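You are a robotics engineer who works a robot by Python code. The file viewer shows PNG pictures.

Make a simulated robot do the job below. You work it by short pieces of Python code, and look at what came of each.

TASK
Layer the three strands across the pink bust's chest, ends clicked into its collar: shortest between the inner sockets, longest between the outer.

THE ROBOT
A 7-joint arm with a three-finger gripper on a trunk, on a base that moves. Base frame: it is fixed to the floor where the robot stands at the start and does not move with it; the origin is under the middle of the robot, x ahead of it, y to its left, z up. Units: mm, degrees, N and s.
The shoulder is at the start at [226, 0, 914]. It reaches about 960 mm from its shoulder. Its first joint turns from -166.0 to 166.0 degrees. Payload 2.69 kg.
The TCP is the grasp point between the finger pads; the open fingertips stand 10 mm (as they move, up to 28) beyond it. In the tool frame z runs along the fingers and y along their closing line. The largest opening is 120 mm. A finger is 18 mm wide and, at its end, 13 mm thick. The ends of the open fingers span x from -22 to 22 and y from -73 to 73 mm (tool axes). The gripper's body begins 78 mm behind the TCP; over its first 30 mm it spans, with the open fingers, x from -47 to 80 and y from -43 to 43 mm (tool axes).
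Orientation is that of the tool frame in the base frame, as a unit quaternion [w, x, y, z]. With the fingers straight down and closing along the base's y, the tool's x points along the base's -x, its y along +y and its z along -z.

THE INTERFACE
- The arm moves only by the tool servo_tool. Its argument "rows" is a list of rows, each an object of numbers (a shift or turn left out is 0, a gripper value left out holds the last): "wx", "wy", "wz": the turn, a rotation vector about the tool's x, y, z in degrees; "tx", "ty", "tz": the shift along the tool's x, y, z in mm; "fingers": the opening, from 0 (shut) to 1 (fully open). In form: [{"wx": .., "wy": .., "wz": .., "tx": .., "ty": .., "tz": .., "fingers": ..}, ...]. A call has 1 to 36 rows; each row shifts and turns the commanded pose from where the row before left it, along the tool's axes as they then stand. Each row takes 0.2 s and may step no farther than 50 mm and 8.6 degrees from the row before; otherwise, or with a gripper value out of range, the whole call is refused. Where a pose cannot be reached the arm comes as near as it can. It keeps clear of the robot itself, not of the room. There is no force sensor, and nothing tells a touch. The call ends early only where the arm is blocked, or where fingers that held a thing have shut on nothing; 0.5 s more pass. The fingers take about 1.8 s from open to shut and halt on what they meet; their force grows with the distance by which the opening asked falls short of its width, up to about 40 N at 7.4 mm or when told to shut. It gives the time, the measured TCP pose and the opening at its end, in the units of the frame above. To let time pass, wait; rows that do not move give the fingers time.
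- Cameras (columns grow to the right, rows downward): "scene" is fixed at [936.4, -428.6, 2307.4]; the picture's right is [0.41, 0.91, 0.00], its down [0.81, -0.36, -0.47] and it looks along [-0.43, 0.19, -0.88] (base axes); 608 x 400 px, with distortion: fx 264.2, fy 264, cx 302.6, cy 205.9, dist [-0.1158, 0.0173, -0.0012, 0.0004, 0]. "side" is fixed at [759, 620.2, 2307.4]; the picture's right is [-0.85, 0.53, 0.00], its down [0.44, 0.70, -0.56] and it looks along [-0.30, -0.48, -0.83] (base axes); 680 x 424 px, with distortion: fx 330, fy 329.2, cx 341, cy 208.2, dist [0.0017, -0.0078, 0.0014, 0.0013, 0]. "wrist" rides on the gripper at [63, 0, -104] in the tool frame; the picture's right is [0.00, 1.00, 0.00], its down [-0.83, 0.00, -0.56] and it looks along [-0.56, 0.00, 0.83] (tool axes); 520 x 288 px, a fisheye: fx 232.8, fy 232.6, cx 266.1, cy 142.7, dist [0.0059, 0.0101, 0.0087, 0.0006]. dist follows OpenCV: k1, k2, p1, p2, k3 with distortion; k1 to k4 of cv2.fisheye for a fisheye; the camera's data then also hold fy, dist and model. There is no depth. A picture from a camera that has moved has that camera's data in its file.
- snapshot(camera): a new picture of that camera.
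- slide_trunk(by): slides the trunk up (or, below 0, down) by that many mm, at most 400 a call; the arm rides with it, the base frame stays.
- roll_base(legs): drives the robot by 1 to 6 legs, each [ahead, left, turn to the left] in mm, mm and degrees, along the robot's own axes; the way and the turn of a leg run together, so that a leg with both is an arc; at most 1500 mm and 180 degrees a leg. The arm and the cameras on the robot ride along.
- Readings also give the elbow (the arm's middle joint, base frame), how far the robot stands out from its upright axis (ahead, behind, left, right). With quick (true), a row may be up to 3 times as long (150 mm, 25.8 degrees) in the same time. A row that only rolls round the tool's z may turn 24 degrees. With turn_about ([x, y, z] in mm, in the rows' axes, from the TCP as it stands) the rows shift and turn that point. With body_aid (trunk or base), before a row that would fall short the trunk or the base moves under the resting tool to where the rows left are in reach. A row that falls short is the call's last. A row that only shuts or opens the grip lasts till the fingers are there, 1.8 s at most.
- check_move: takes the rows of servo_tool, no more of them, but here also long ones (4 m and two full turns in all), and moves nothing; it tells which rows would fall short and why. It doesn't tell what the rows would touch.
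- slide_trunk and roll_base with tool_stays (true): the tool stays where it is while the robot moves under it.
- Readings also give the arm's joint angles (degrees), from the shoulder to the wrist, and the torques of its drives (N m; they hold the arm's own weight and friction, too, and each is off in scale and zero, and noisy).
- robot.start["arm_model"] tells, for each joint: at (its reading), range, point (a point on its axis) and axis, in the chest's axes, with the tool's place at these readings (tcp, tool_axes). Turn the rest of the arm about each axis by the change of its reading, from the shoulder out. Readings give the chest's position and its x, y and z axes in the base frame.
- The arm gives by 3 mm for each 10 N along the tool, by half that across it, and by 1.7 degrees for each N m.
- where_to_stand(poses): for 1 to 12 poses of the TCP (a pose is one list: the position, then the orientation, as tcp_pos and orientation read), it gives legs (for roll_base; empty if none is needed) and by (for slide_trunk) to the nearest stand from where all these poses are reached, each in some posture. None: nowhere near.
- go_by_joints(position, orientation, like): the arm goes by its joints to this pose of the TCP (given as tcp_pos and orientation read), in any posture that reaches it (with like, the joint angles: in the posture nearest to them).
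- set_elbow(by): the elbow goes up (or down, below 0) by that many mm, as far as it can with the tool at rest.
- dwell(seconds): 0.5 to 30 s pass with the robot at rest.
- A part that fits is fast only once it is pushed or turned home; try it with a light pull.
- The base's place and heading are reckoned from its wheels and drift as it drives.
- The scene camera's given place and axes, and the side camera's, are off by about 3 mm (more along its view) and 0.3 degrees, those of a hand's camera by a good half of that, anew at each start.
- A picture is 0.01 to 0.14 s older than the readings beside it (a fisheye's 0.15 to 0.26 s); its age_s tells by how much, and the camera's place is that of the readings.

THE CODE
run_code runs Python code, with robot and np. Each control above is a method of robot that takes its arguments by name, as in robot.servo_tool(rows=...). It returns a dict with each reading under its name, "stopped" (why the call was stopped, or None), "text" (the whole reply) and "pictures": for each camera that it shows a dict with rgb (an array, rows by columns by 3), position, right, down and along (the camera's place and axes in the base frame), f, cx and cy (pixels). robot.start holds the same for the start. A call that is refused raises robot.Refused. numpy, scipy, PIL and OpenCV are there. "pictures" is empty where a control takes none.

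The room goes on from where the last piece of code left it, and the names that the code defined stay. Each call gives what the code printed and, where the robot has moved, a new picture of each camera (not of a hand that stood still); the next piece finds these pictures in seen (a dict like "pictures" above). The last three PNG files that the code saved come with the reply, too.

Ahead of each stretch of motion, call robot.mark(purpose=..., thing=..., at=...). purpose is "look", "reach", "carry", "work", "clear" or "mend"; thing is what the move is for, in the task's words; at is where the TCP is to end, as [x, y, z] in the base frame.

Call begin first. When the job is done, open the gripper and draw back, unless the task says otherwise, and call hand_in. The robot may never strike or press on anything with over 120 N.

Request:
begin()

```text
The code runs in /workdir/runs/start0.
time_s: 0.0
tcp_pos: [254.6, -430.0, 1000.3]
orientation: [0.0, 0.0, 1.0, 0.0]
finger_gap: 119.9
joint angles: [27.1, 123.8, 68.6, 95.3, 53.1, 104.5, 46.2]
joint torques: [0.24, 14.35, -8.14, -5.11, -0.09, 0.0, 0.04]
elbow: [467.1, -161.4, 1127.6]
trunk travel left (down, up): [-491.0, 122.0]
robot x, y, heading: [3.2, -0.3, 0.0]
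stands out: [548.0, 306.0, 306.0, 511.0]
chest position: [126.6, -0.0, 913.9]
chest axes: [[1.0, 0.0, 0.0], [0.0, 1.0, 0.0], [0.0, 0.0, 1.0]]
at 0 s; pictures: scene, wrist, side
```

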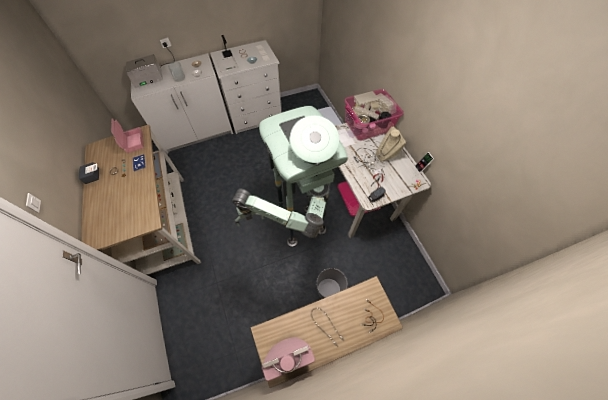

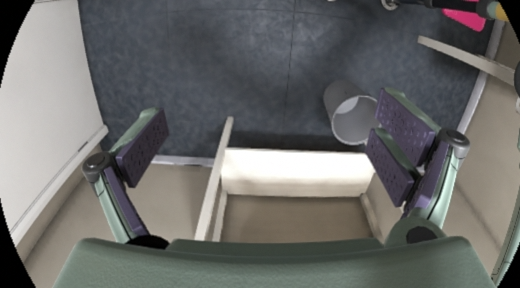

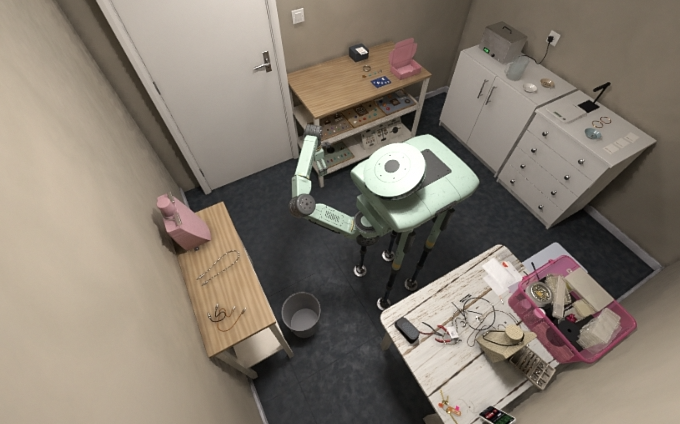

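```python
from PIL import Image
import cv2, json
st=robot.start
print({k:v for k,v in st.items() if k not in('pictures',)})
P=st['pictures']
for k,p in P.items(): print(k,{a:b for a,b in p.items() if a!='rgb'})
def crop(p,box,s,name):
    im=Image.fromarray(p['rgb']).crop(box)
    im=im.resize((int(im.width*s),int(im.height*s)),Image.BICUBIC); im.save(name)
crop(P['scene'],(240,260,420,400),6,'a.png')
crop(P['side'],(140,180,330,380),5,'b.png')
```

```text
{'stopped': None, 'text': 'time_s: 0.0\ntcp_pos: [254.6, -430.0, 1000.3]\norientation: [0.0, 0.0, 1.0, 0.0]\nfinger_gap: 119.9\njoint angles: [27.1, 123.8, 68.6, 95.3, 53.1, 104.5, 46.2]\njoint torques: [0.24, 14.35, -8.14, -5.11, -0.09, 0.0, 0.04]\nelbow: [467.1, -161.4, 1127.6]\ntrunk travel left (down, up): [-491.0, 122.0]\nrobot x, y, heading: [3.2, -0.3, 0.0]\nstands out: [548.0, 306.0, 306.0, 511.0]\nchest position: [126.6, -0.0, 913.9]\nchest axes: [[1.0, 0.0, 0.0], [0.0, 1.0, 0.0], [0.0, 0.0, 1.0]]', 'time_s': 0.0, 'tcp_pos': [254.6, -430.0, 1000.3], 'orientation': [0.0, 0.0, 1.0, 0.0], 'finger_gap': 119.9, 'joint angles': [27.1, 123.8, 68.6, 95.3, 53.1, 104.5, 46.2], 'joint torques': [0.24, 14.35, -8.14, -5.11, -0.09, 0.0, 0.04], 'elbow': [467.1, -161.4, 1127.6], 'trunk travel left (down, up)': [-491.0, 122.0], 'robot x, y, heading': [3.2, -0.3, 0.0], 'stands out': [548.0, 306.0, 306.0, 511.0], 'chest position': [126.6, -0.0, 913.9], 'chest axes': [[1.0, 0.0, 0.0], [0.0, 1.0, 0.0], [0.0, 0.0, 1.0]], 'arm_model': {'at': [27.06, 123.76, 68.61, 95.27, 53.05, 104.53, 46.24], 'range': [[-164.0, 164.0], [-66.0, 124.0], [-147.0, 147.0], [2.0, 147.0], [-164.0, 164.0], [-115.0, 115.0], [-172.0, 172.0]], 'point': [[100.0, 0.0, 100.0], [100.0, 0.0, 0.0], [180.0, -40.8, 60.0], [345.2, -162.2, 210.7], [292.2, -258.4, 260.2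], [128.3, -429.5, 321.6], [128.2, -429.5, 251.6]], 'axis': [[0.0, 0.0, -1.0], [-0.4549, -0.8905, 0.0], [0.7404, -0.3782, 0.5557], [0.2949, -0.5602, -0.7741], [-0.6695, -0.6992, 0.2509], [0.7221, -0.6918, -0.0008], [-0.0006, 0.0005, -1.0]], 'slides': [False, False, False, False, False, False, False], 'tcp': [128.1, -429.4, 86.2], 'tool_axes': [[-1.0, 0.0001, 0.0006], [0.0001, 1.0, 0.0005], [-0.0006, 0.0005, -1.0]]}}
scene {'position': array([ 936.4, -428.6, 2307.4]), 'right': array([0.4078, 0.9131, 0.    ]), 'down': array([ 0.8054, -0.3597, -0.4711]), 'along': array([-0.4302,  0.1921, -0.8821]), 'f': 264.2, 'cx': 302.6, 'cy': 205.9, 'fy': 264.0, 'dist': array([-0.1158,  0.0173, -0.0012,  0.0004,  0.    ]), 'model': 'radial', 'age_s': 0.036}
wrist {'position': array([ 190.3, -430.3, 1104.4]), 'right': array([-3.5e-03,  1.0e+00,  5.0e-04]), 'down': array([0.8326, 0.0025, 0.5539]), 'along': array([ 0.5539,  0.0024, -0.8326]), 'f': 232.8, 'cx': 266.1, 'cy': 142.7, 'fy': 232.6, 'dist': array([0.0059, 0.0101, 0.0087, 0.0006]), 'model': 'fisheye', 'age_s': 0.187}
side {'position': array([ 759. ,  620.2, 2307.4]), 'right': array([-0.8491,  0.5283,  0.    ]), 'down': array([ 0.4363,  0.7012, -0.5638]), 'along': array([-0.2979, -0.4787, -0.8259]), 'f': 330.0, 'cx': 341.0, 'cy': 208.2, 'fy': 329.2, 'dist': array([ 0.0017, -0.0078,  0.0014,  0.0013,  0.    ]), 'model': 'radial', 'age_s': 0.031}
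at 0 s; pictures: a.png, b.png
```

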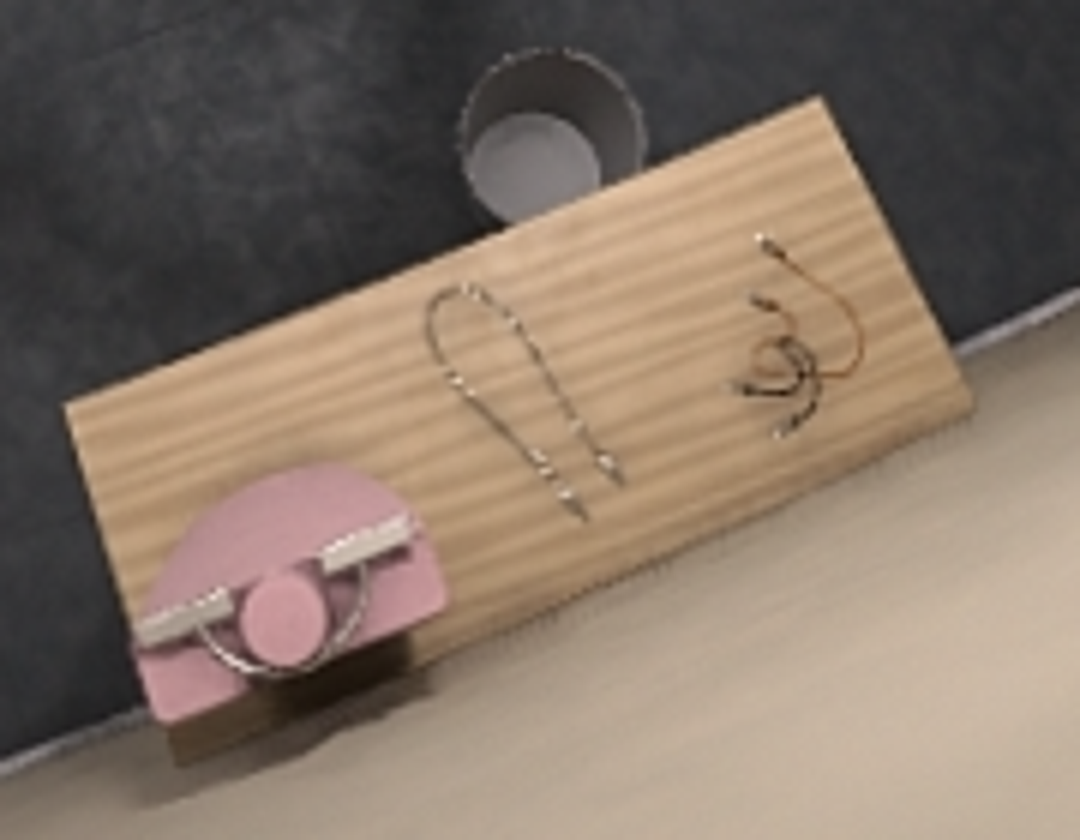

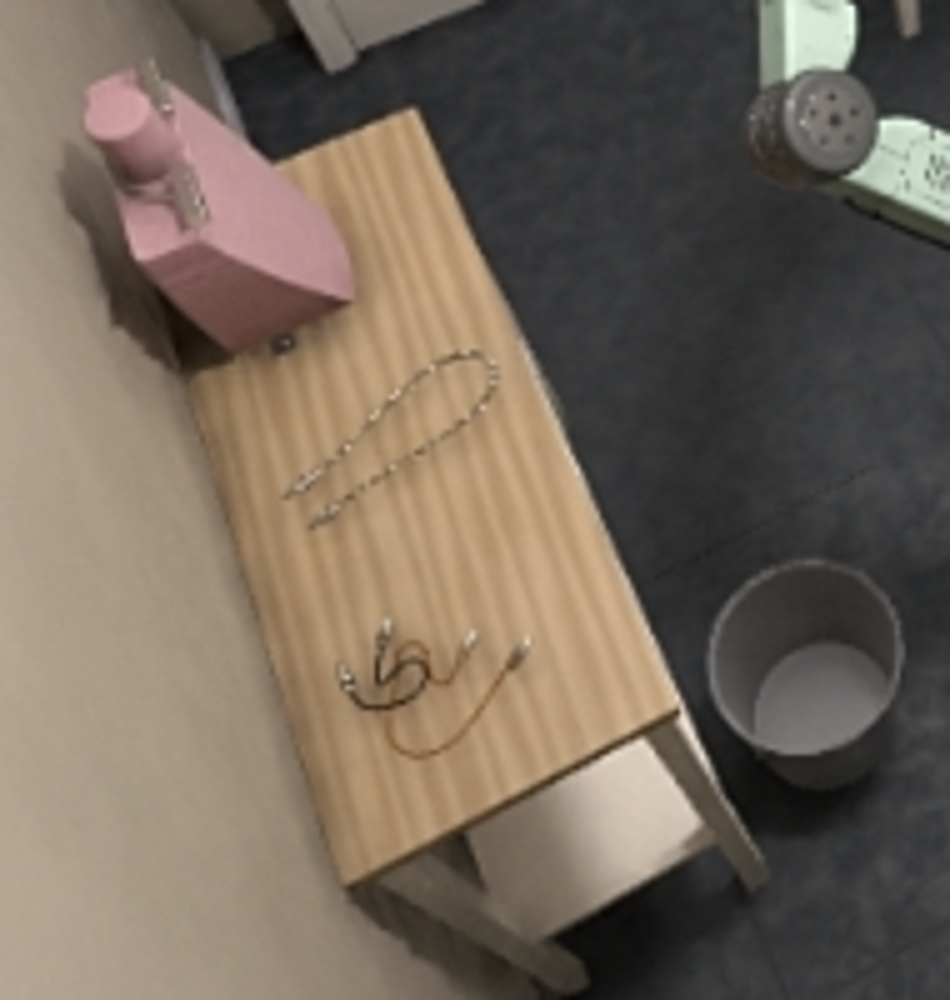

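```python
from scipy.spatial.transform import Rotation as Rot
def KD(p):
    return np.array([[p['f'],0,p['cx']],[0,p.get('fy',p['f']),p['cy']],[0,0,1.]]), np.array(p['dist'],float)
def camR(p): return np.array([p['right'],p['down'],p['along']],float).T
def ray(p,uv):
    K,D=KD(p); pts=np.array(uv,float).reshape(-1,1,2)
    if p['model']=='fisheye': n=cv2.fisheye.undistortPoints(pts,K,D.reshape(4,1))
    else: n=cv2.undistortPointsIter(pts,K,D,None,None,(3,100,1e-9))
    n=n.reshape(-1,2); d=np.c_[n,np.ones(len(n))]@camR(p).T
    d/=np.linalg.norm(d,axis=1)[:,None]
    return d[0] if np.ndim(uv)==1 else d
def proj(p,X):
    K,D=KD(p); Xc=(np.atleast_2d(np.array(X,float))-p['position'])@camR(p)
    if p['model']=='fisheye':
        r=np.hypot(Xc[:,0],Xc[:,1])+1e-12; th=np.arctan2(r,Xc[:,2])
        td=th*(1+D[0]*th**2+D[1]*th**4+D[2]*th**6+D[3]*th**8)
        uv=np.c_[K[0,0]*td*Xc[:,0]/r+K[0,2],K[1,1]*td*Xc[:,1]/r+K[1,2]]
    else: uv=cv2.projectPoints(Xc.reshape(-1,1,3),np.zeros(3),np.zeros(3),K,D)[0].reshape(-1,2)
    return uv[0] if np.ndim(X)==1 else uv
def onz(p,uv,z):
    d=ray(p,uv); o=p['position']
    if d.ndim==1: return o+d*(z-o[2])/d[2]
    return o+d*((z-o[2])/d[:,2])[:,None]
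def tri(obs):
    A=np.zeros((3,3));b=np.zeros(3)
    for p,uv in obs:
        d=ray(p,uv);M=np.eye(3)-np.outer(d,d);A+=M;b+=M@p['position']
    X=np.linalg.solve(A,b)
    return X,[np.round(proj(p,X)-uv,1) for p,uv in obs]
np.set_printoptions(precision=2,suppress=True)
sc=lambda x,y:(240+(x+.5)/6-.5,260+(y+.5)/6-.5)
sd=lambda x,y:(140+(x+.5)/5-.5,180+(y+.5)/5-.5)
for n,a,b in [('tab FR',(65,404),(415,108)),('tab FL',(820,96),(680,708)),('tab BL',(975,405),(345,885)),('neck',(285,620),(115,115)),('silverA',(585,518),(285,497)),('silverB',(623,485),(310,527)),('brA',(762,240),(525,645)),('brB',(757,298),(472,637)),('blkA',(735,388),(387,627)),('blkB',(780,433),(345,672)),('shoulder',(445,605),(140,262)),('barL',(410,527),(197,222)),('barR',(138,635),(148,62))]:
    print(n,tri([(P['scene'],sc(*a)),(P['side'],sd(*b))]))
def avg(cam,n=8):
    ps=[robot.snapshot(camera=cam)['pictures'][cam] for i in range(n)]
    p=dict(ps[-1]);p['rgb']=np.mean([q['rgb'] for q in ps],0).round().astype(np.uint8);return p
S0=avg('scene');D0=avg('side')
crop(S0,(255,330,325,390),14,'a.png')
crop(D0,(148,186,218,256),14,'b.png')
crop(D0,(198,295,253,338),18,'c.png')
```

```text
tab FR (array([ 754.93, -654.24,  790.13]), [array([-0., -0.]), array([0., 0.])])
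tab FL (array([788.71, 107.07, 783.  ]), [array([0., 0.]), array([ 0.1, -0.1])])
tab BL (array([1096.91,   91.31,  785.1 ]), [array([ 0., -0.]), array([ 0., -0.])])
neck (array([ 984.4 , -518.08, 1112.37]), [array([0.1, 0.2]), array([ 0.2, -0.1])])
silverA (array([1027.22, -273.02,  795.48]), [array([-0. , -0.1]), array([-0.,  0.])])
silverB (array([1016.81, -230.66,  795.26]), [array([-0.1, -0.1]), array([-0.1,  0.1])])
brA (array([884.46, -15.64, 795.4 ]), [array([0.1, 0.1]), array([ 0.1, -0.1])])
brB (array([925.43, -46.71, 798.28]), [array([-0.2, -0.3]), array([-0.4,  0.3])])
blkA (array([ 987.84, -100.97,  790.55]), [array([ 0., -0.]), array([ 0., -0.])])
blkB (array([1037.38,  -82.62,  787.47]), [array([-0.2, -0.3]), array([-0.4,  0.2])])
shoulder (array([1023.72, -415.41, 1037.04]), [array([-0., -0.]), array([0., 0.])])
barL (array([ 965.36, -416.53, 1053.5 ]), [array([0., 0.]), array([ 0.1, -0. ])])
barR (array([ 953.68, -622.02, 1051.45]), [array([-0. , -0.1]), array([-0.1,  0. ])])
at 0 s; pictures: a.png, b.png, c.png
```

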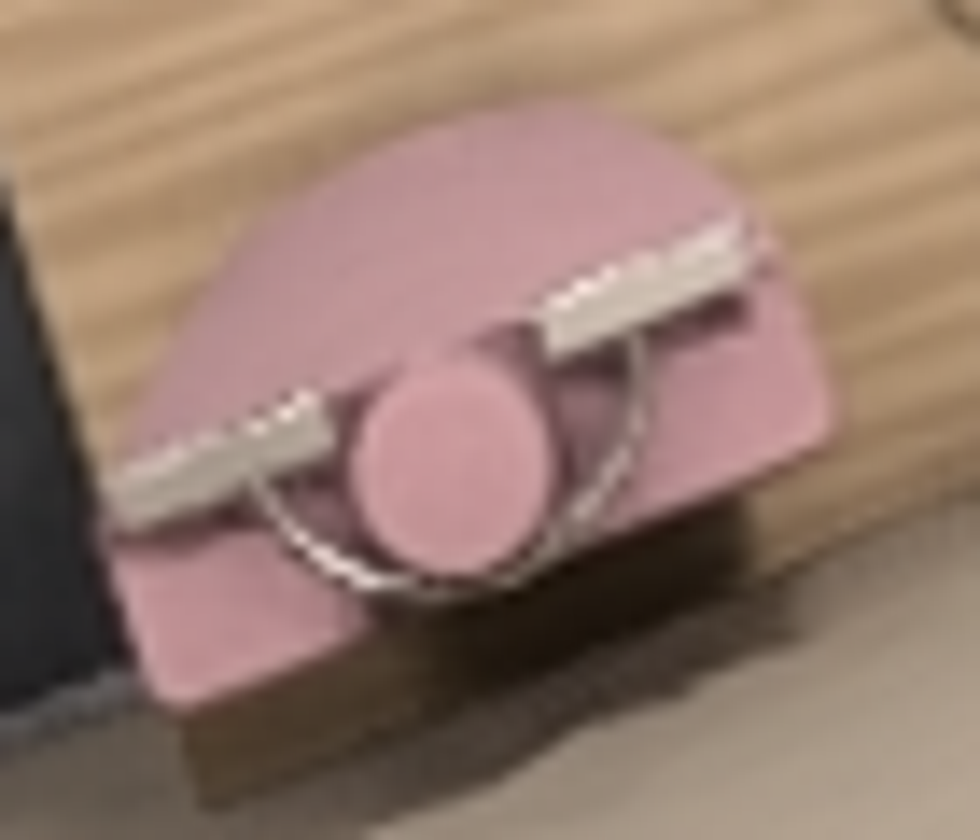

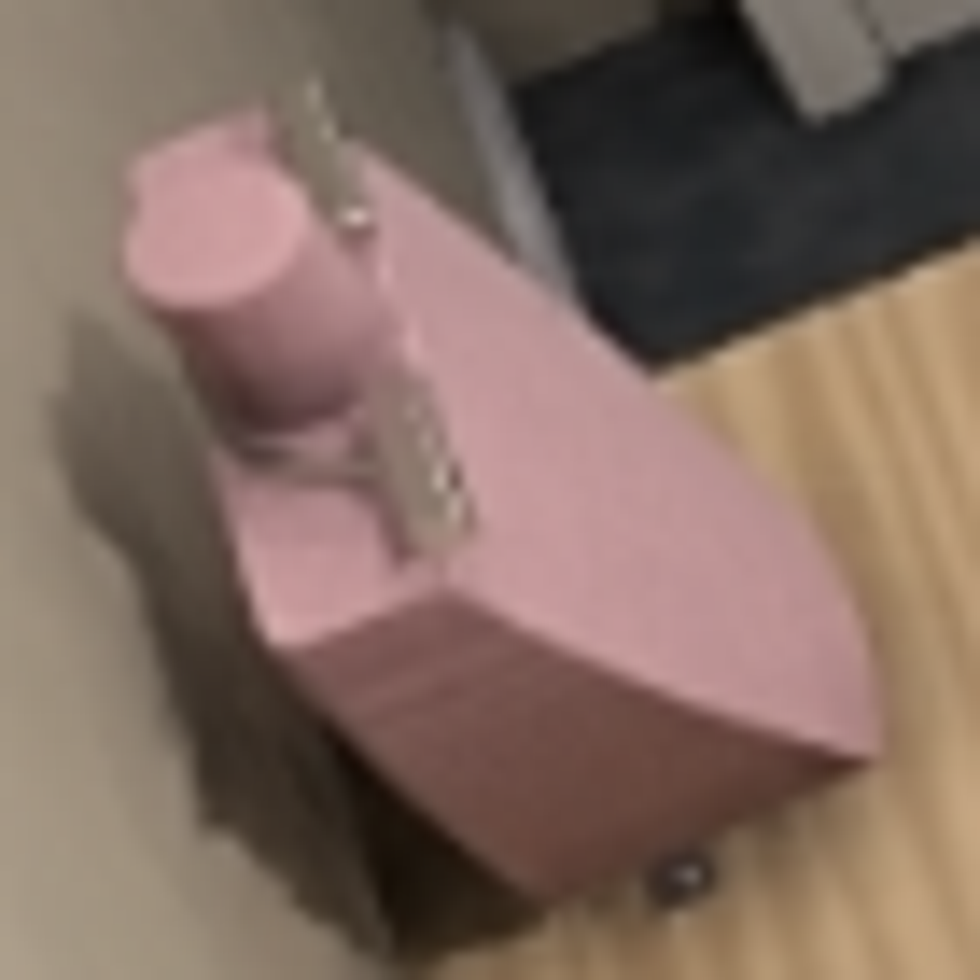

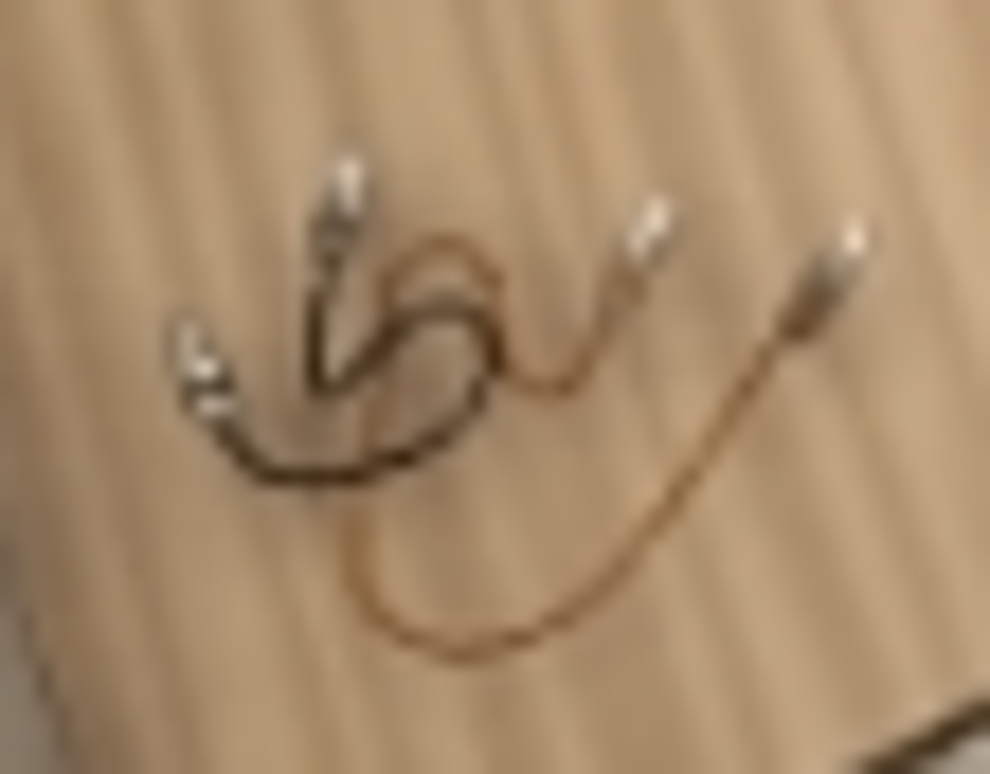

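```python
c3=lambda x,y:(198+(x+.5)/18-.5,295+(y+.5)/18-.5)
def plen(p,pts,z=792):
    X=onz(p,np.array(pts),z);return np.linalg.norm(np.diff(X,axis=0),axis=1).sum()
print('black',plen(D0,[c3(*q) for q in [(350,160),(325,270),(315,350),(330,390),(375,355),(410,315),(460,310),(495,350),(480,410),(420,455),(330,478),(260,465),(215,410),(180,320)]]))
print('brown',plen(D0,[c3(*q) for q in [(665,205),(610,310),(580,375),(545,390),(505,360),(495,290),(470,250),(430,243),(390,290),(380,390),(355,540),(375,610),(450,655),(540,635),(620,570),(780,345),(860,225)]]))
print('silver',plen(D0,[sd(*q) for q in [(285,497),(330,465),(380,412),(430,368),(470,352),(495,372),(488,402),(450,432),(400,462),(340,505),(310,527)]]))
print('bin rim',tri([(S0,sc(553,140)),(D0,sd(806,660))]), 'bottom',tri([(S0,sc(533,175)),(D0,sd(825,712))]))
print(onz(D0,sd(710,660),280),onz(D0,sd(806,562),280))
for n,uv in [('foot',(292,243)),('door floor',(172,385)),('door floor2',(157,280)),('shelf leg',(198,262)),('wt leg',(350,236)),('wall',(450,293)),('wall',(210,398))]: print(n,onz(S0,uv,0))
for n,uv in [('foot',(360,271)),('foot',(383,304)),('foot',(411,284)),('foot',(387,255))]: print(n,onz(D0,uv,30))
def ortho(p,x0,x1,y0,y1,z,s,name=None):
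    xs=np.arange(x1,x0,-1/s);ys=np.arange(y1,y0,-1/s)
    G=np.stack(list(np.meshgrid(xs,ys,indexing='ij'))+[np.full((len(xs),len(ys)),float(z))],-1)
    uv=proj(p,G.reshape(-1,3)).reshape(len(xs),len(ys),2).astype(np.float32)
    im=cv2.remap(p['rgb'],uv[...,0],uv[...,1],cv2.INTER_CUBIC)
    if name: Image.fromarray(im).save(name)
    return im
Image.fromarray(np.vstack([ortho(S0,760,1110,-400,120,792,2),ortho(D0,760,1110,-400,120,792,2)])).save('a.png')
crop(P['wrist'],(0,0,520,288),2.5,'b.png')
crop(D0,(270,110,500,340),4,'c.png')
```

```text
black 232.31072421836285
brown 372.33509514383115
silver 490.62124598131686
bin rim (array([639.4 , -47.53, 235.51]), [array([0. , 0.1]), array([ 0.1, -0.1])]) bottom (array([636.65, -50.63, -13.41]), [array([0., 0.]), array([ 0.1, -0.1])])
[742.62 -95.16 280.  ] [ 584.42 -142.72  280.  ]
foot [ 126.12 -174.02    0.  ]
door floor [  840.34 -1497.46     0.  ]
door floor2 [  -31.8  -1427.77     0.  ]
shelf leg [  -47.8  -1030.93     0.  ]
wt leg [285.   349.14   0.  ]
wall [1134.3  902.1    0. ]
wall [ 1033.71 -1240.75     0.  ]
foot [ 115.9 -147.7   30. ]
foot [117.05 141.77  30.  ]
foot [-140.55  129.92   30.  ]
foot [-131.31 -147.97   30.  ]
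at 0 s; pictures: a.png, b.png, c.png
```

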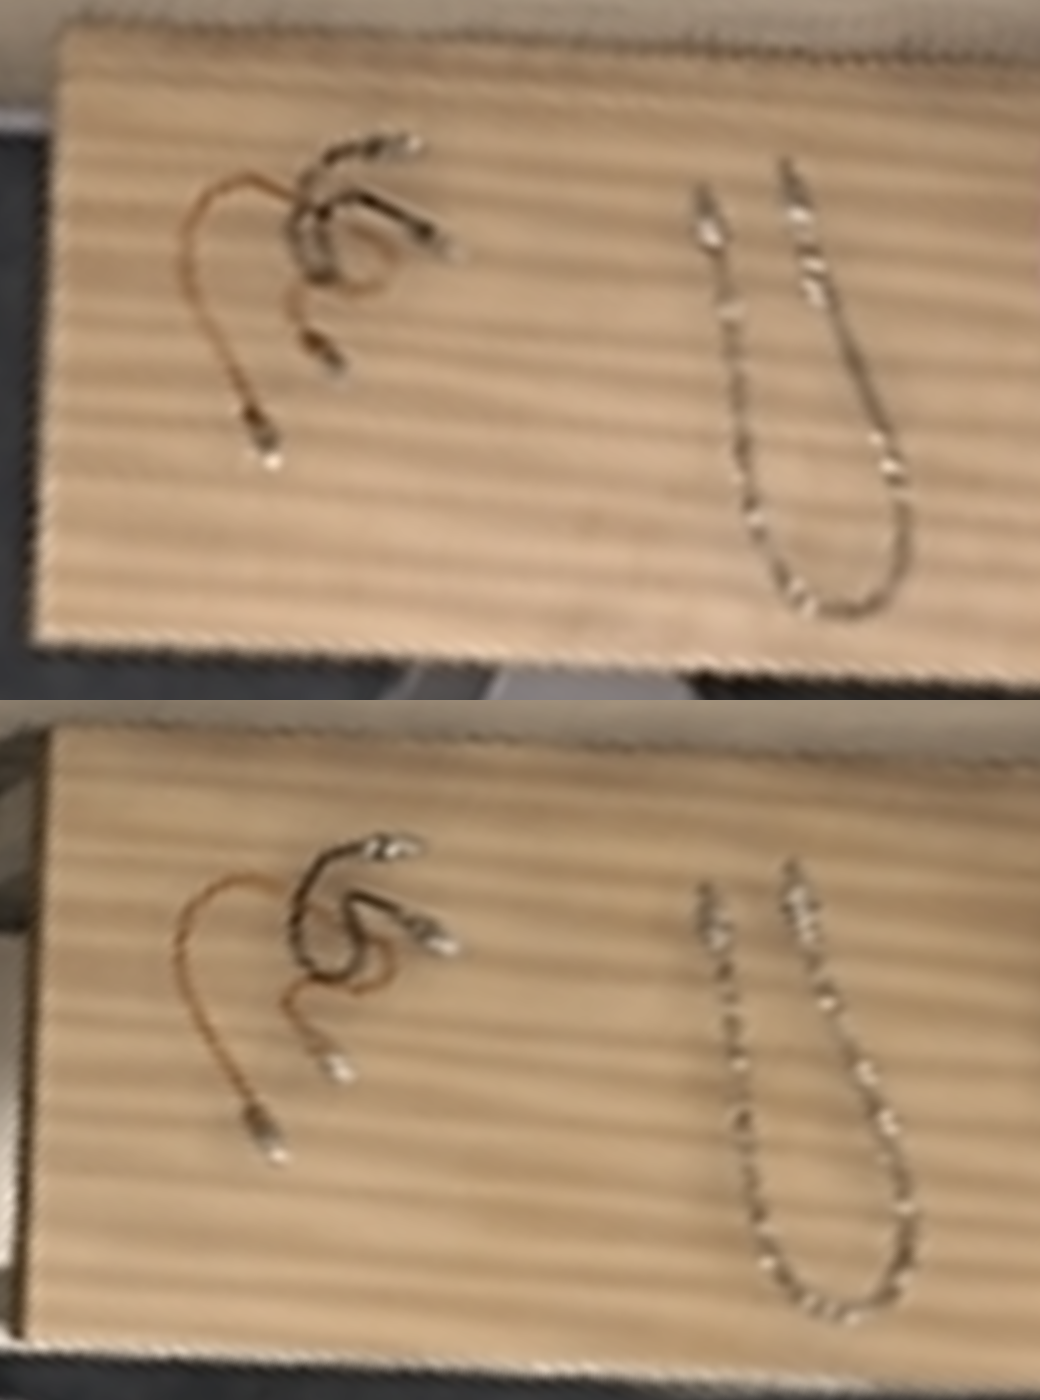

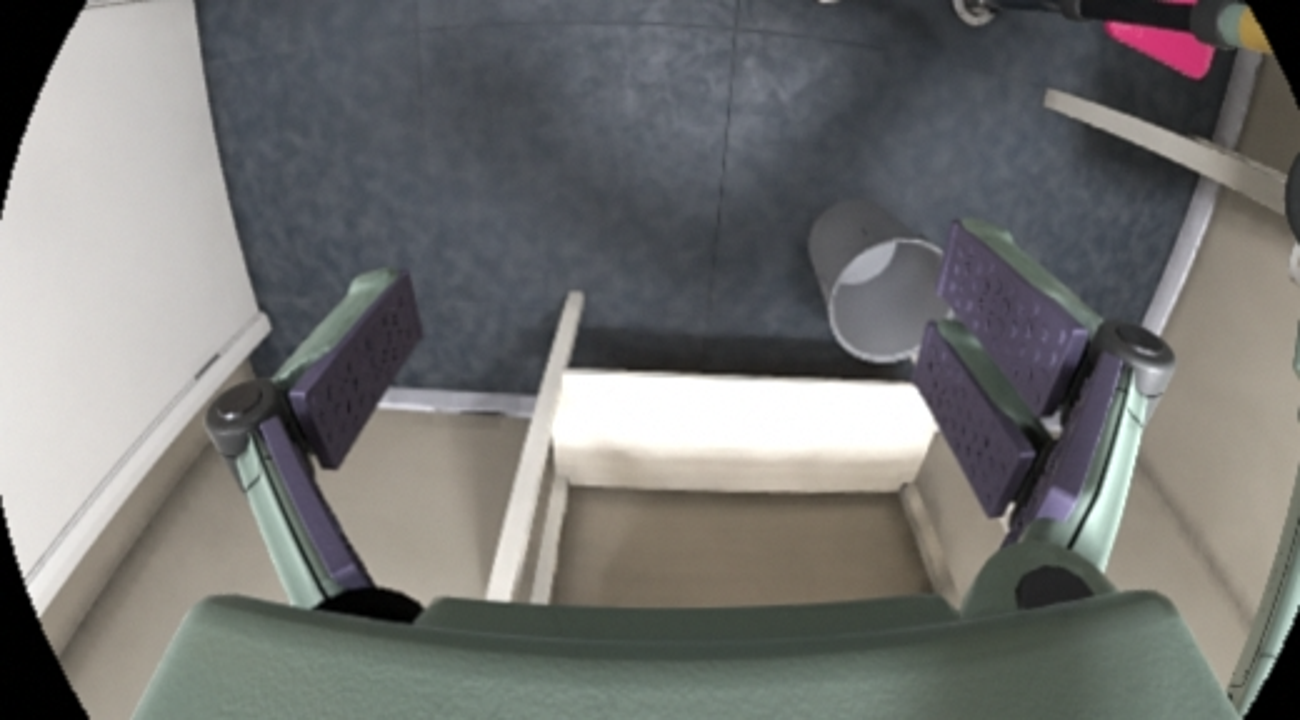

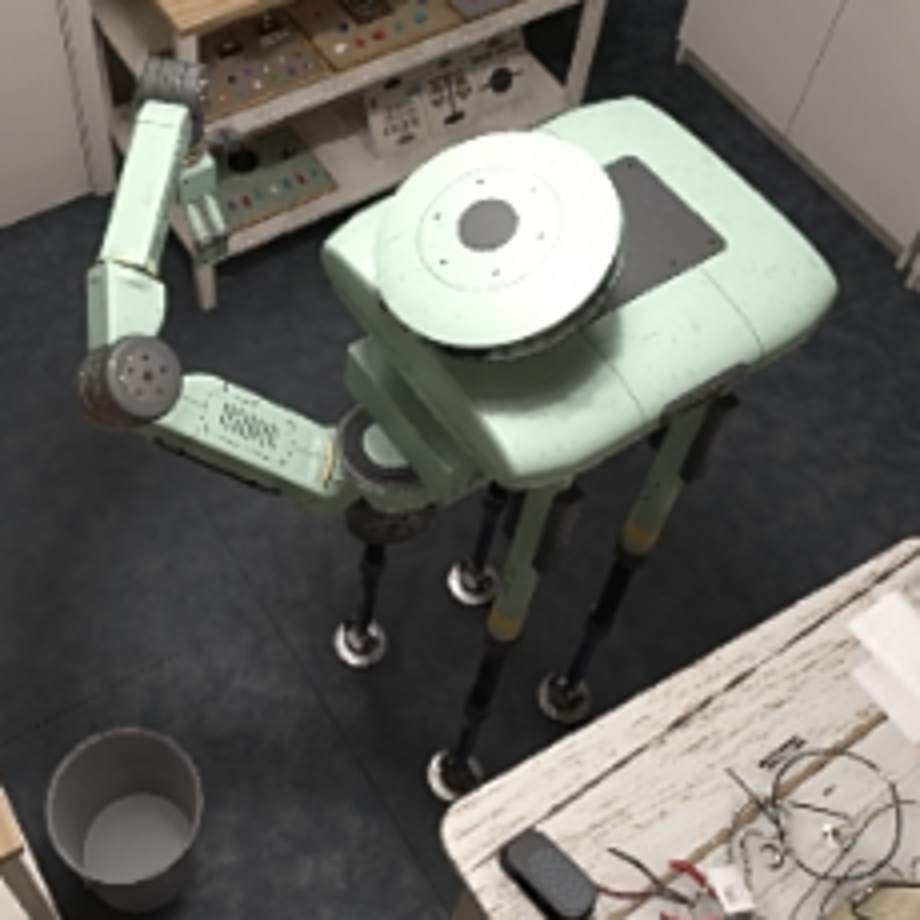

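```python
AM=st['arm_model'];q0=np.array(AM['at']);RNG=np.array(AM['range']);PT=np.array(AM['point']);AX=np.array(AM['axis']);AX/=np.linalg.norm(AX,axis=1)[:,None]
def fk(q,chest):
    R=np.eye(3);t=np.zeros(3);ps=[];ax=[]
    for i in range(7):
        ps.append(R@PT[i]+t+chest);ax.append(R@AX[i])
        Ri=Rot.from_rotvec(AX[i]*np.radians(q[i]-q0[i])).as_matrix()
        t=t+R@(PT[i]-Ri@PT[i]);R=R@Ri
    return R@np.array(AM['tcp'])+t+chest,R@np.array(AM['tool_axes']).T,np.array(ps),np.array(ax)
def ik(q,p,R,chest,n=30):
    q=np.array(q,float)
    for it in range(n):
        pc,Rc,ps,ax=fk(q,chest)
        e=np.r_[(p-pc)/300,Rot.from_matrix(R@Rc.T).as_rotvec()]
        if np.linalg.norm(e)<1e-4:break
        J=np.vstack([np.cross(ax,pc-ps).T/300,ax.T]);w=np.ones(7)
        for k in range(3):
            Jw=J*w;dq=np.degrees(w*(Jw.T@np.linalg.solve(Jw@Jw.T+1e-4*np.eye(6),e)))
            bad=((q+dq<RNG[:,0])|(q+dq>RNG[:,1]))&(w>0)
            if not bad.any():break
            w[bad]=0
        q=np.clip(q+dq,RNG[:,0],RNG[:,1])
    return q,np.linalg.norm(e)
R0=np.diag([-1.,1,-1])
def Rz(a):return Rot.from_euler('z',a,degrees=True).as_matrix()
def Ry(a):return Rot.from_euler('y',a,degrees=True).as_matrix()
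def Rx(a):return Rot.from_euler('x',a,degrees=True).as_matrix()
def ori(yaw,fwd=0,side=0): # yaw: heading of tool -x ; fwd: fingers lean toward base +x
    return Rx(side)@Ry(-fwd)@Rz(yaw)@R0
def sim(q,chest,keys):
    for a,b in zip(keys[:-1],keys[1:]):
        a=np.array(a,float);b=np.array(b,float);me=0
        for s in np.linspace(0,1,40):
            k=a+(b-a)*s;q,e=ik(q,k[:3],ori(*k[3:]),chest);me=max(me,e)
        print(b,q.round(0),round(me,3),fk(q,chest)[2][3].round(0))
for bx,by in[(220,-260)]:
    ch=np.array([126.6+bx,by,1024])
    sim(q0,ch,[[254.6+bx,-430+by,1110,0,0],[870,-570,1090,0,25],[870,-460,1090,0,25],[900,-200,1000,150,0],[1000,-90,795,240,0],[900,-200,1080,120,0],[930,-570,1050,-3,0],[800,-570,1000,90,30],[860,-570,860,180,65],[830,-500,950,90,30],[930,-470,1050,-3,0],[895,-10,795,210,0],[930,-590,1050,-3,0],[820,-520,795,90,20],[930,-450,1050,-3,0],[1010,-278,795,10,0],[930,-612,1050,-3,0]])
```

```text
[ 870. -570. 1090.    0.   25.] [-11. 114.  68.  97.  88. 107.  93.] 0.0 [ 769. -228. 1185.]
[ 870. -460. 1090.    0.   25.] [-29. 110.  59. 110.  85. 109.  97.] 0.0 [ 752. -126. 1165.]
[ 900. -200. 1000.  150.    0.] [-61. 102.  68. 103.  72. 108. -18.] 0.0 [ 647.   28. 1114.]
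[1000.  -90.  795.  240.    0.] [-60.  91.  90.  85.  89.  90. -85.] 0.0 [ 660.   32. 1029.]
[ 900. -200. 1080.  120.    0.] [-58. 108.  62.  94.  68. 115.  14.] 0.0 [ 653.    8. 1153.]
[ 930. -570. 1050.   -3.    0.] [ -3. 106.  70.  70.  81. 114. 112.] 0.0 [ 791. -272. 1134.]
[ 800. -570. 1000.   90.   30.] [-12. 111.  73. 118.  92. 104. -16.] 0.0 [ 779. -224. 1163.]
[ 860. -570.  860.  180.   65.] [  -6.   95.  103.  129.  150.  113. -118.] 0.0 [ 808. -258. 1046.]
[ 830. -500.  950.   90.   30.] [-27. 111.  78. 128.  95.  93. -13.] 0.0 [ 759. -141. 1162.]
[ 930. -470. 1050.   -3.    0.] [-20. 107.  69.  82.  74. 112. 114.] 0.0 [ 778. -175. 1142.]
[895. -10. 795. 210.   0.] [-79.  96.  94. 101.  85.  85. -51.] 0.0 [ 547.   86. 1057.]
[ 930. -590. 1050.   -3.    0.] [ -1. 109.  75.  66.  78. 111. 113.] 0.0 [ 785. -288. 1149.]
[ 820. -520.  795.   90.   20.] [-21.  96.  94. 126. 107.  89. -16.] 0.0 [ 794. -165. 1056.]
[ 930. -450. 1050.   -3.    0.] [-23. 107.  69.  84.  74. 112. 115.] 0.0 [ 772. -157. 1143.]
[1010. -278.  795.   10.    0.] [-42.  87.  86.  89.  93.  94. 124.] 0.0 [ 736.  -43. 1005.]
[ 930. -612. 1050.   -3.    0.] [  3. 109.  75.  62.  79. 111. 113.] 0.0 [ 782. -311. 1149.]
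at 0 s; pictures: none, as the robot has not moved
```

```python
def show(r):
    print({k:r.get(k) for k in('stopped','time_s','tcp_pos','orientation','finger_gap','joint angles','joint torques','elbow','chest position')})
robot.mark(purpose='reach',thing='shortest strand',at=[462,-700,1110])
r=robot.slide_trunk(by=110);show(r)
r=robot.roll_base(legs=[[207,-270,0]]);print(r['text']);last=r
```

```text
{'stopped': None, 'time_s': 1.9, 'tcp_pos': [254.8, -430.0, 1108.8], 'orientation': [0.0, 0.0, 1.0, 0.0], 'finger_gap': 119.9, 'joint angles': [27.0, 123.6, 68.6, 95.3, 53.1, 104.5, 46.2], 'joint torques': [0.59, 14.72, -8.4, -5.48, -0.12, 0.11, 0.07], 'elbow': [471.1, -163.1, 1236.7], 'chest position': [126.7, -0.6, 1023.6]}
time_s: 4.8
tcp_pos: [471.8, -695.5, 1110.0]
orientation: [0.0, 0.0, 1.0, 0.0]
finger_gap: 119.9
joint angles: [27.1, 123.7, 68.6, 95.3, 53.1, 104.6, 46.2]
joint torques: [0.12, 14.11, -8.17, -5.27, -0.07, 0.06, -0.01]
elbow: [689.1, -426.7, 1234.8]
trunk travel left (down, up): [-601.0, 12.0]
robot x, y, heading: [217.7, -265.6, 0.2]
stands out: [548.0, 306.0, 306.0, 511.0]
chest position: [343.4, -267.4, 1024.7]
chest axes: [[1.0, 0.0, -0.0001], [0.0, 1.0, 0.0002], [0.0001, -0.0002, 1.0]]
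at 5 s; pictures: scene, wrist, side
```

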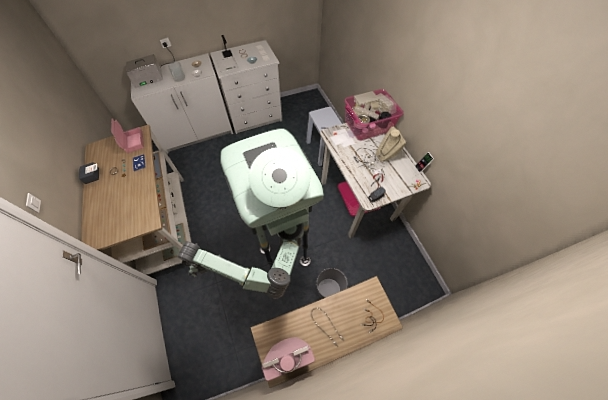

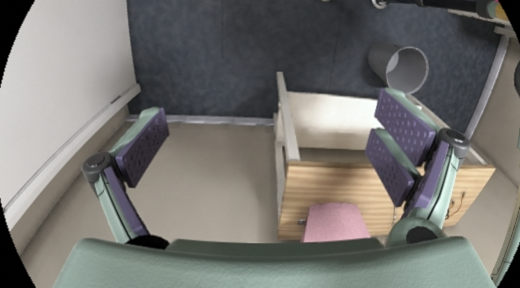

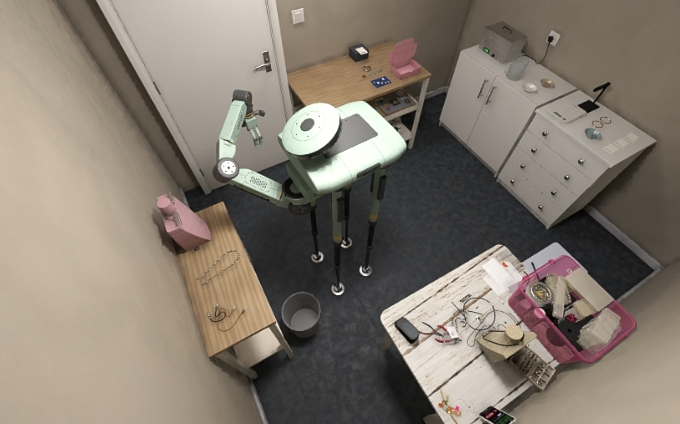

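```python
from scipy.interpolate import PchipInterpolator
from scipy.spatial.transform import Slerp
def q2R(q): return Rot.from_quat([q[1],q[2],q[3],q[0]]).as_matrix()
def pose(r): return np.array(r['tcp_pos'],float),q2R(r['orientation'])
cur={'g':1.0}
def mkrows(wps,g=None,v=40,w=7.5,start=None,ease=True,gspan=(0,1)):
    p0,Rs=start or pose(last)
    ps=[p0]+[np.array(a[0],float) for a in wps];Rr=[Rs]+[a[1] for a in wps]
    d=[max(np.linalg.norm(ps[i+1]-ps[i])/v,np.degrees(Rot.from_matrix(Rr[i].T@Rr[i+1]).magnitude())/w,1e-3) for i in range(len(wps))]
    T=np.r_[0,np.cumsum(d)];f=PchipInterpolator(T,np.array(ps));sl=Slerp(T,Rot.from_matrix(np.array(Rr)))
    n=max(1,int(np.ceil(T[-1]-1e-6)))+(1 if ease and T[-1]>2.5 else 0)
    while True:
        wt=np.ones(n)
        if ease and n>3: wt[0]=.55;wt[-1]=.45
        ts=np.clip(np.cumsum(wt)/wt.sum()*T[-1],0,T[-1]);rows=[];p,R=p0,Rs;ok=True
        for k,t in enumerate(ts):
            pn,Rn=f(t),sl(t).as_matrix();tt=R.T@(pn-p);ww=np.degrees(Rot.from_matrix(R.T@Rn).as_rotvec())
            if np.linalg.norm(tt)>49 or np.linalg.norm(ww)>8.5: ok=False
            row=dict(zip(('tx','ty','tz','wx','wy','wz'),map(float,np.r_[tt,ww])))
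            if g is not None:
                s=np.clip(((k+1)/n-gspan[0])/(gspan[1]-gspan[0]),0,1);row['fingers']=float(cur['g']+(g-cur['g'])*s)
            rows.append(row);p,R=pn,Rn
        if ok: return rows
        n+=1
def run(rows,**k):
    global last
    for i in range(0,len(rows),36):
        last=robot.servo_tool(rows=rows[i:i+36],**k)
        for r_ in rows[i:i+36]:
            if 'fingers' in r_: cur['g']=r_['fingers']
        if last['stopped']: print('STOP',last['text']);break
    show(last);return last
def go(wps,**k): return run(mkrows(wps,**k))
def chk(rows): print(len(rows),robot.check_move(rows=rows[:36])['text'])
rows=mkrows([([885,-575,1060],ori(-2.6,25))]);chk(rows)
robot.mark(purpose='look',thing='collar sockets',at=[885,-575,1060])
run(rows)
W1=avg('wrist');crop(W1,(130,60,400,250),4,'a.png');print({a:b for a,b in W1.items() if a!='rgb'})
```

```text
12 every row is in reach
{'stopped': None, 'time_s': 7.8, 'tcp_pos': [886.4, -575.5, 1059.4], 'orientation': [0.213, 0.023, 0.977, 0.004], 'finger_gap': 119.9, 'joint angles': [-11.8, 110.4, 69.6, 98.2, 91.5, 105.7, 96.1], 'joint torques': [0.16, 18.13, -9.49, -3.01, 0.74, -0.03, 0.0], 'elbow': [777.6, -231.7, 1163.1], 'chest position': [345.0, -267.2, 1025.1]}
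{'position': array([ 785.2, -573.1, 1129.5]), 'right': array([0.04, 1.  , 0.01]), 'down': array([ 0.52, -0.03,  0.85]), 'along': array([ 0.85, -0.02, -0.52]), 'f': 232.8, 'cx': 266.1, 'cy': 142.7, 'fy': 232.6, 'dist': array([0.01, 0.01, 0.01, 0.  ]), 'model': 'fisheye', 'age_s': 0.183}
at 8 s; pictures: scene, wrist, side, a.png
```

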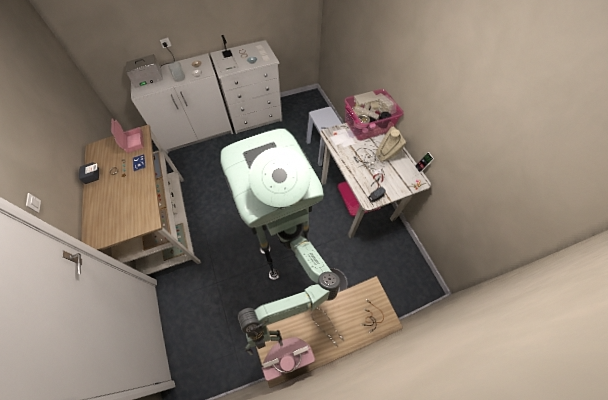

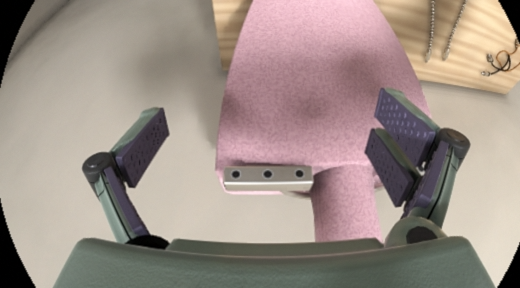

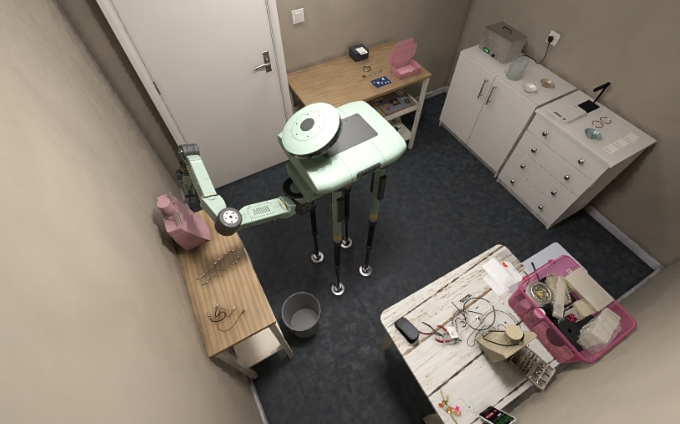

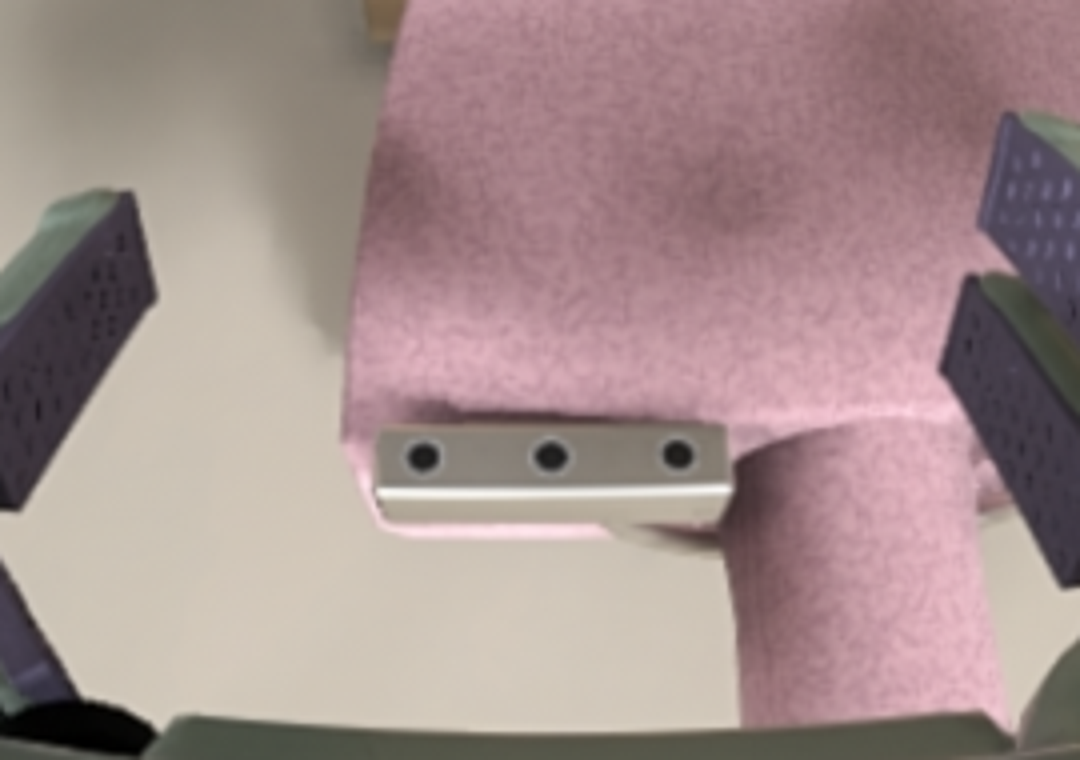

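```python
L1=last
robot.mark(purpose='look',thing='collar sockets',at=[890,-508,1075])
go([([890,-508,1075],ori(-2.6,0))])
W2=avg('wrist');L2=last;crop(W2,(120,110,400,240),5,'a.png');print(last['text'])
np.set_printoptions(precision=3,suppress=True)
for W,L in((W1,L1),(W2,L2),(P['wrist'],st)):
    p,R=pose(L);print(R.T@(W['position']-p));print(R.T@camR(W))
```

```text
{'stopped': None, 'time_s': 9.4, 'tcp_pos': [888.1, -509.9, 1076.0], 'orientation': [0.001, 0.024, 1.0, 0.001], 'finger_gap': 119.9, 'joint angles': [-17.6, 111.8, 69.6, 84.5, 68.9, 111.0, 108.0], 'joint torques': [0.94, 18.26, -8.9, -2.66, -0.08, 0.13, 0.03], 'elbow': [767.8, -199.1, 1169.5], 'chest position': [345.0, -267.2, 1025.3]}
time_s: 9.4
tcp_pos: [888.1, -509.9, 1076.0]
orientation: [0.001, 0.024, 1.0, 0.001]
finger_gap: 119.9
joint angles: [-17.6, 111.8, 69.6, 84.5, 68.9, 111.0, 108.0]
joint torques: [0.94, 18.26, -8.9, -2.66, -0.08, 0.13, 0.03]
elbow: [767.8, -199.1, 1169.5]
joints allow a turn about the tool's z of: [60.0, -280.0]
trunk travel left (down, up): [-601.0, 12.0]
robot x, y, heading: [217.9, -265.8, 0.2]
stands out: [717.0, 306.0, 306.0, 325.0]
chest position: [345.0, -267.2, 1025.3]
chest axes: [[1.0, 0.0001, 0.0], [-0.0001, 1.0, 0.0], [0.0, 0.0, 1.0]]
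[  62.876   -0.742 -105.864]
[[ 0.006 -0.831 -0.556]
 [ 1.     0.005  0.003]
 [ 0.001 -0.557  0.831]]
[  63.43    -0.641 -103.925]
[[ 0.004 -0.831 -0.557]
 [ 1.     0.004  0.002]
 [ 0.001 -0.557  0.831]]
[  64.3   -0.3 -104.1]
[[ 0.004 -0.833 -0.554]
 [ 1.     0.003  0.002]
 [-0.001 -0.554  0.833]]
at 9 s; pictures: scene, wrist, side, a.png
```

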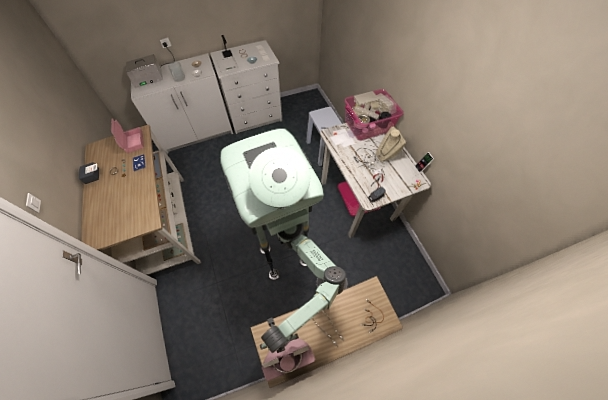

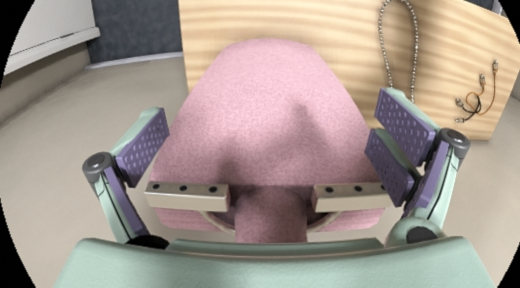

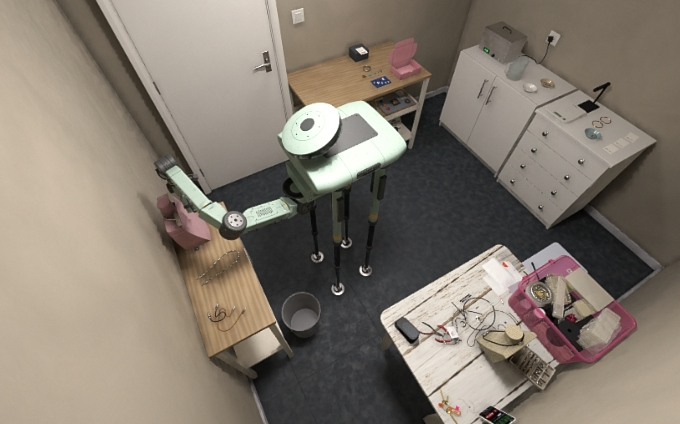

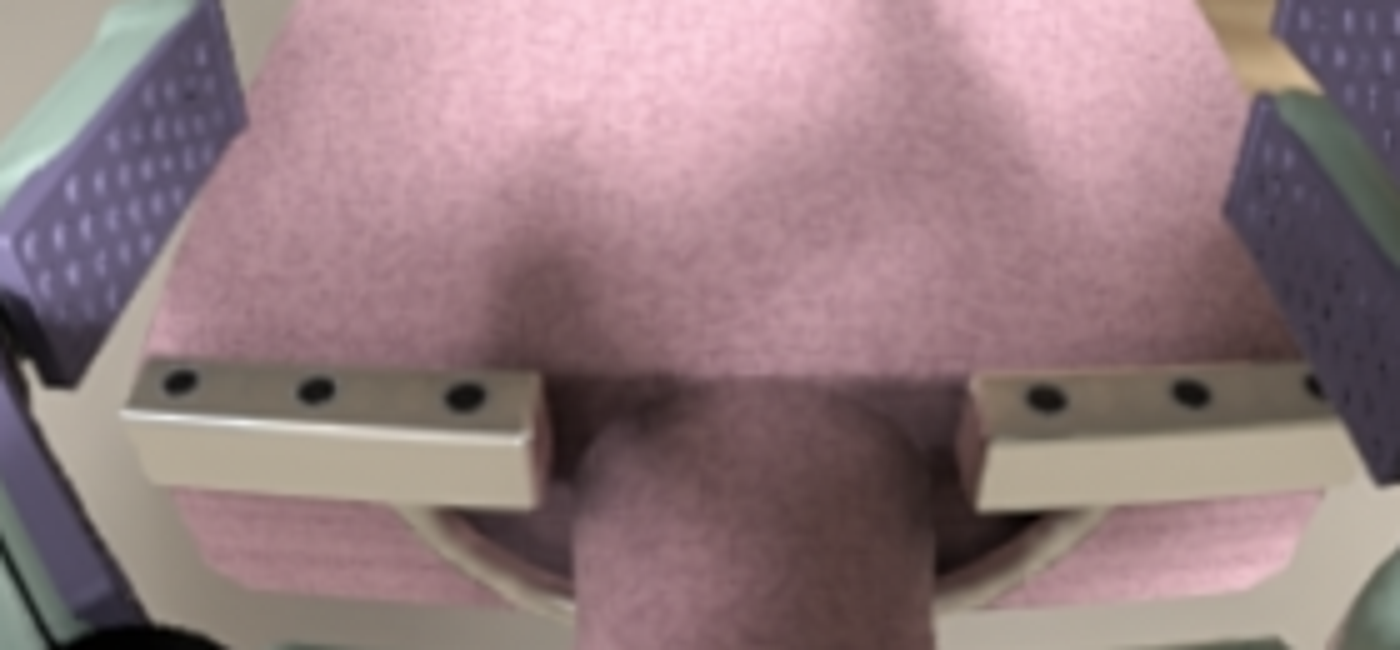

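```python
for i in range(3):
    r=robot.snapshot(camera='wrist');print(r['text'][:200].replace('\n',' | '),r['pictures']['wrist']['position'])
print(L2['pictures'].keys(), seen['wrist']['position'],W2['position'])
def blob(p,uv,rad=5,dark=True):
    g=p['rgb'].astype(float).mean(2);u,v=uv
    for k in range(4):
        yy,xx=np.mgrid[:g.shape[0],:g.shape[1]];rr=np.hypot(xx-u,yy-v);m=rr<rad
        bg=np.percentile(g[m],75);w=np.clip(bg-g-0.25*(bg-g[m].min()),0,None)*m
        u,v=(w*xx).sum()/w.sum(),(w*yy).sum()/w.sum()
    return np.array([u,v])
def cp(box,s): return lambda x,y:np.array((box[0]+(x+.5)/s-.5,box[1]+(y+.5)/s-.5))
a=cp((130,60),4);b=cp((120,110),5)
h1=[blob(W1,a(*q)) for q in[(423,457),(551,456),(679,454)]]
h2=[blob(W2,b(*q)) for q in[(180,382),(317,391),(465,398),(1047,399),(1191,394)]]
for i in range(3): print(h1[i],h2[i],tri([(W1,h1[i]),(W2,h2[i])]))
for n,u,v in[('bot out',(378,430),(146,357)),('bot in',(727,424),(542,372)),('top out',(376,493),(123,414)),('top in',(732,489),(530,440)),('back out',(388,521),(155,485)),('back in',(722,520),(535,507))]:
    print(n,tri([(W1,a(*u)),(W2,b(*v))]))
crop(W1,(215,150,325,205),12,'a.png');crop(W2,(135,165,245,220),12,'b.png');crop(W2,(440,45,515,135),10,'c.png')
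```

```text
taken [ 824.5 -507.7 1179.8]
taken [ 824.5 -507.7 1179.8]
taken [ 824.5 -507.7 1179.8]
dict_keys([]) [ 824.5 -507.7 1179.8] [ 824.5 -507.7 1179.8]
[235.415 173.865] [155.67  185.956] (array([ 944.15 , -601.119, 1058.16 ]), [array([ 0.2, -0.2]), array([-0.2,  0.2])])
[267.34  173.679] [182.873 187.693] (array([ 945.369, -577.178, 1058.183]), [array([ 0.1, -0.1]), array([-0.1,  0.1])])
[299.006 173.222] [212.641 188.996] (array([ 946.575, -553.211, 1058.209]), [array([ 0.1, -0.1]), array([-0.1,  0.1])])
bot out (array([ 944.448, -610.31 , 1052.175]), [array([ 0.2, -0.2]), array([-0.2,  0.2])])
bot in (array([ 948.34 , -542.586, 1051.256]), [array([ 0.3, -0.3]), array([-0.2,  0.3])])
top out (array([ 945.327, -609.927, 1064.811]), [array([ 0.3, -0.4]), array([-0.4,  0.3])])
top in (array([ 949.395, -542.881, 1064.597]), [array([ 0.2, -0.2]), array([-0.2,  0.2])])
back out (array([ 963.068, -611.272, 1064.125]), [array([ 0.1, -0.1]), array([-0.1,  0.1])])
back in (array([ 962.088, -543.614, 1066.589]), [array([-0.2,  0.2]), array([ 0.2, -0.2])])
at 9 s; pictures: a.png, b.png, c.png
```

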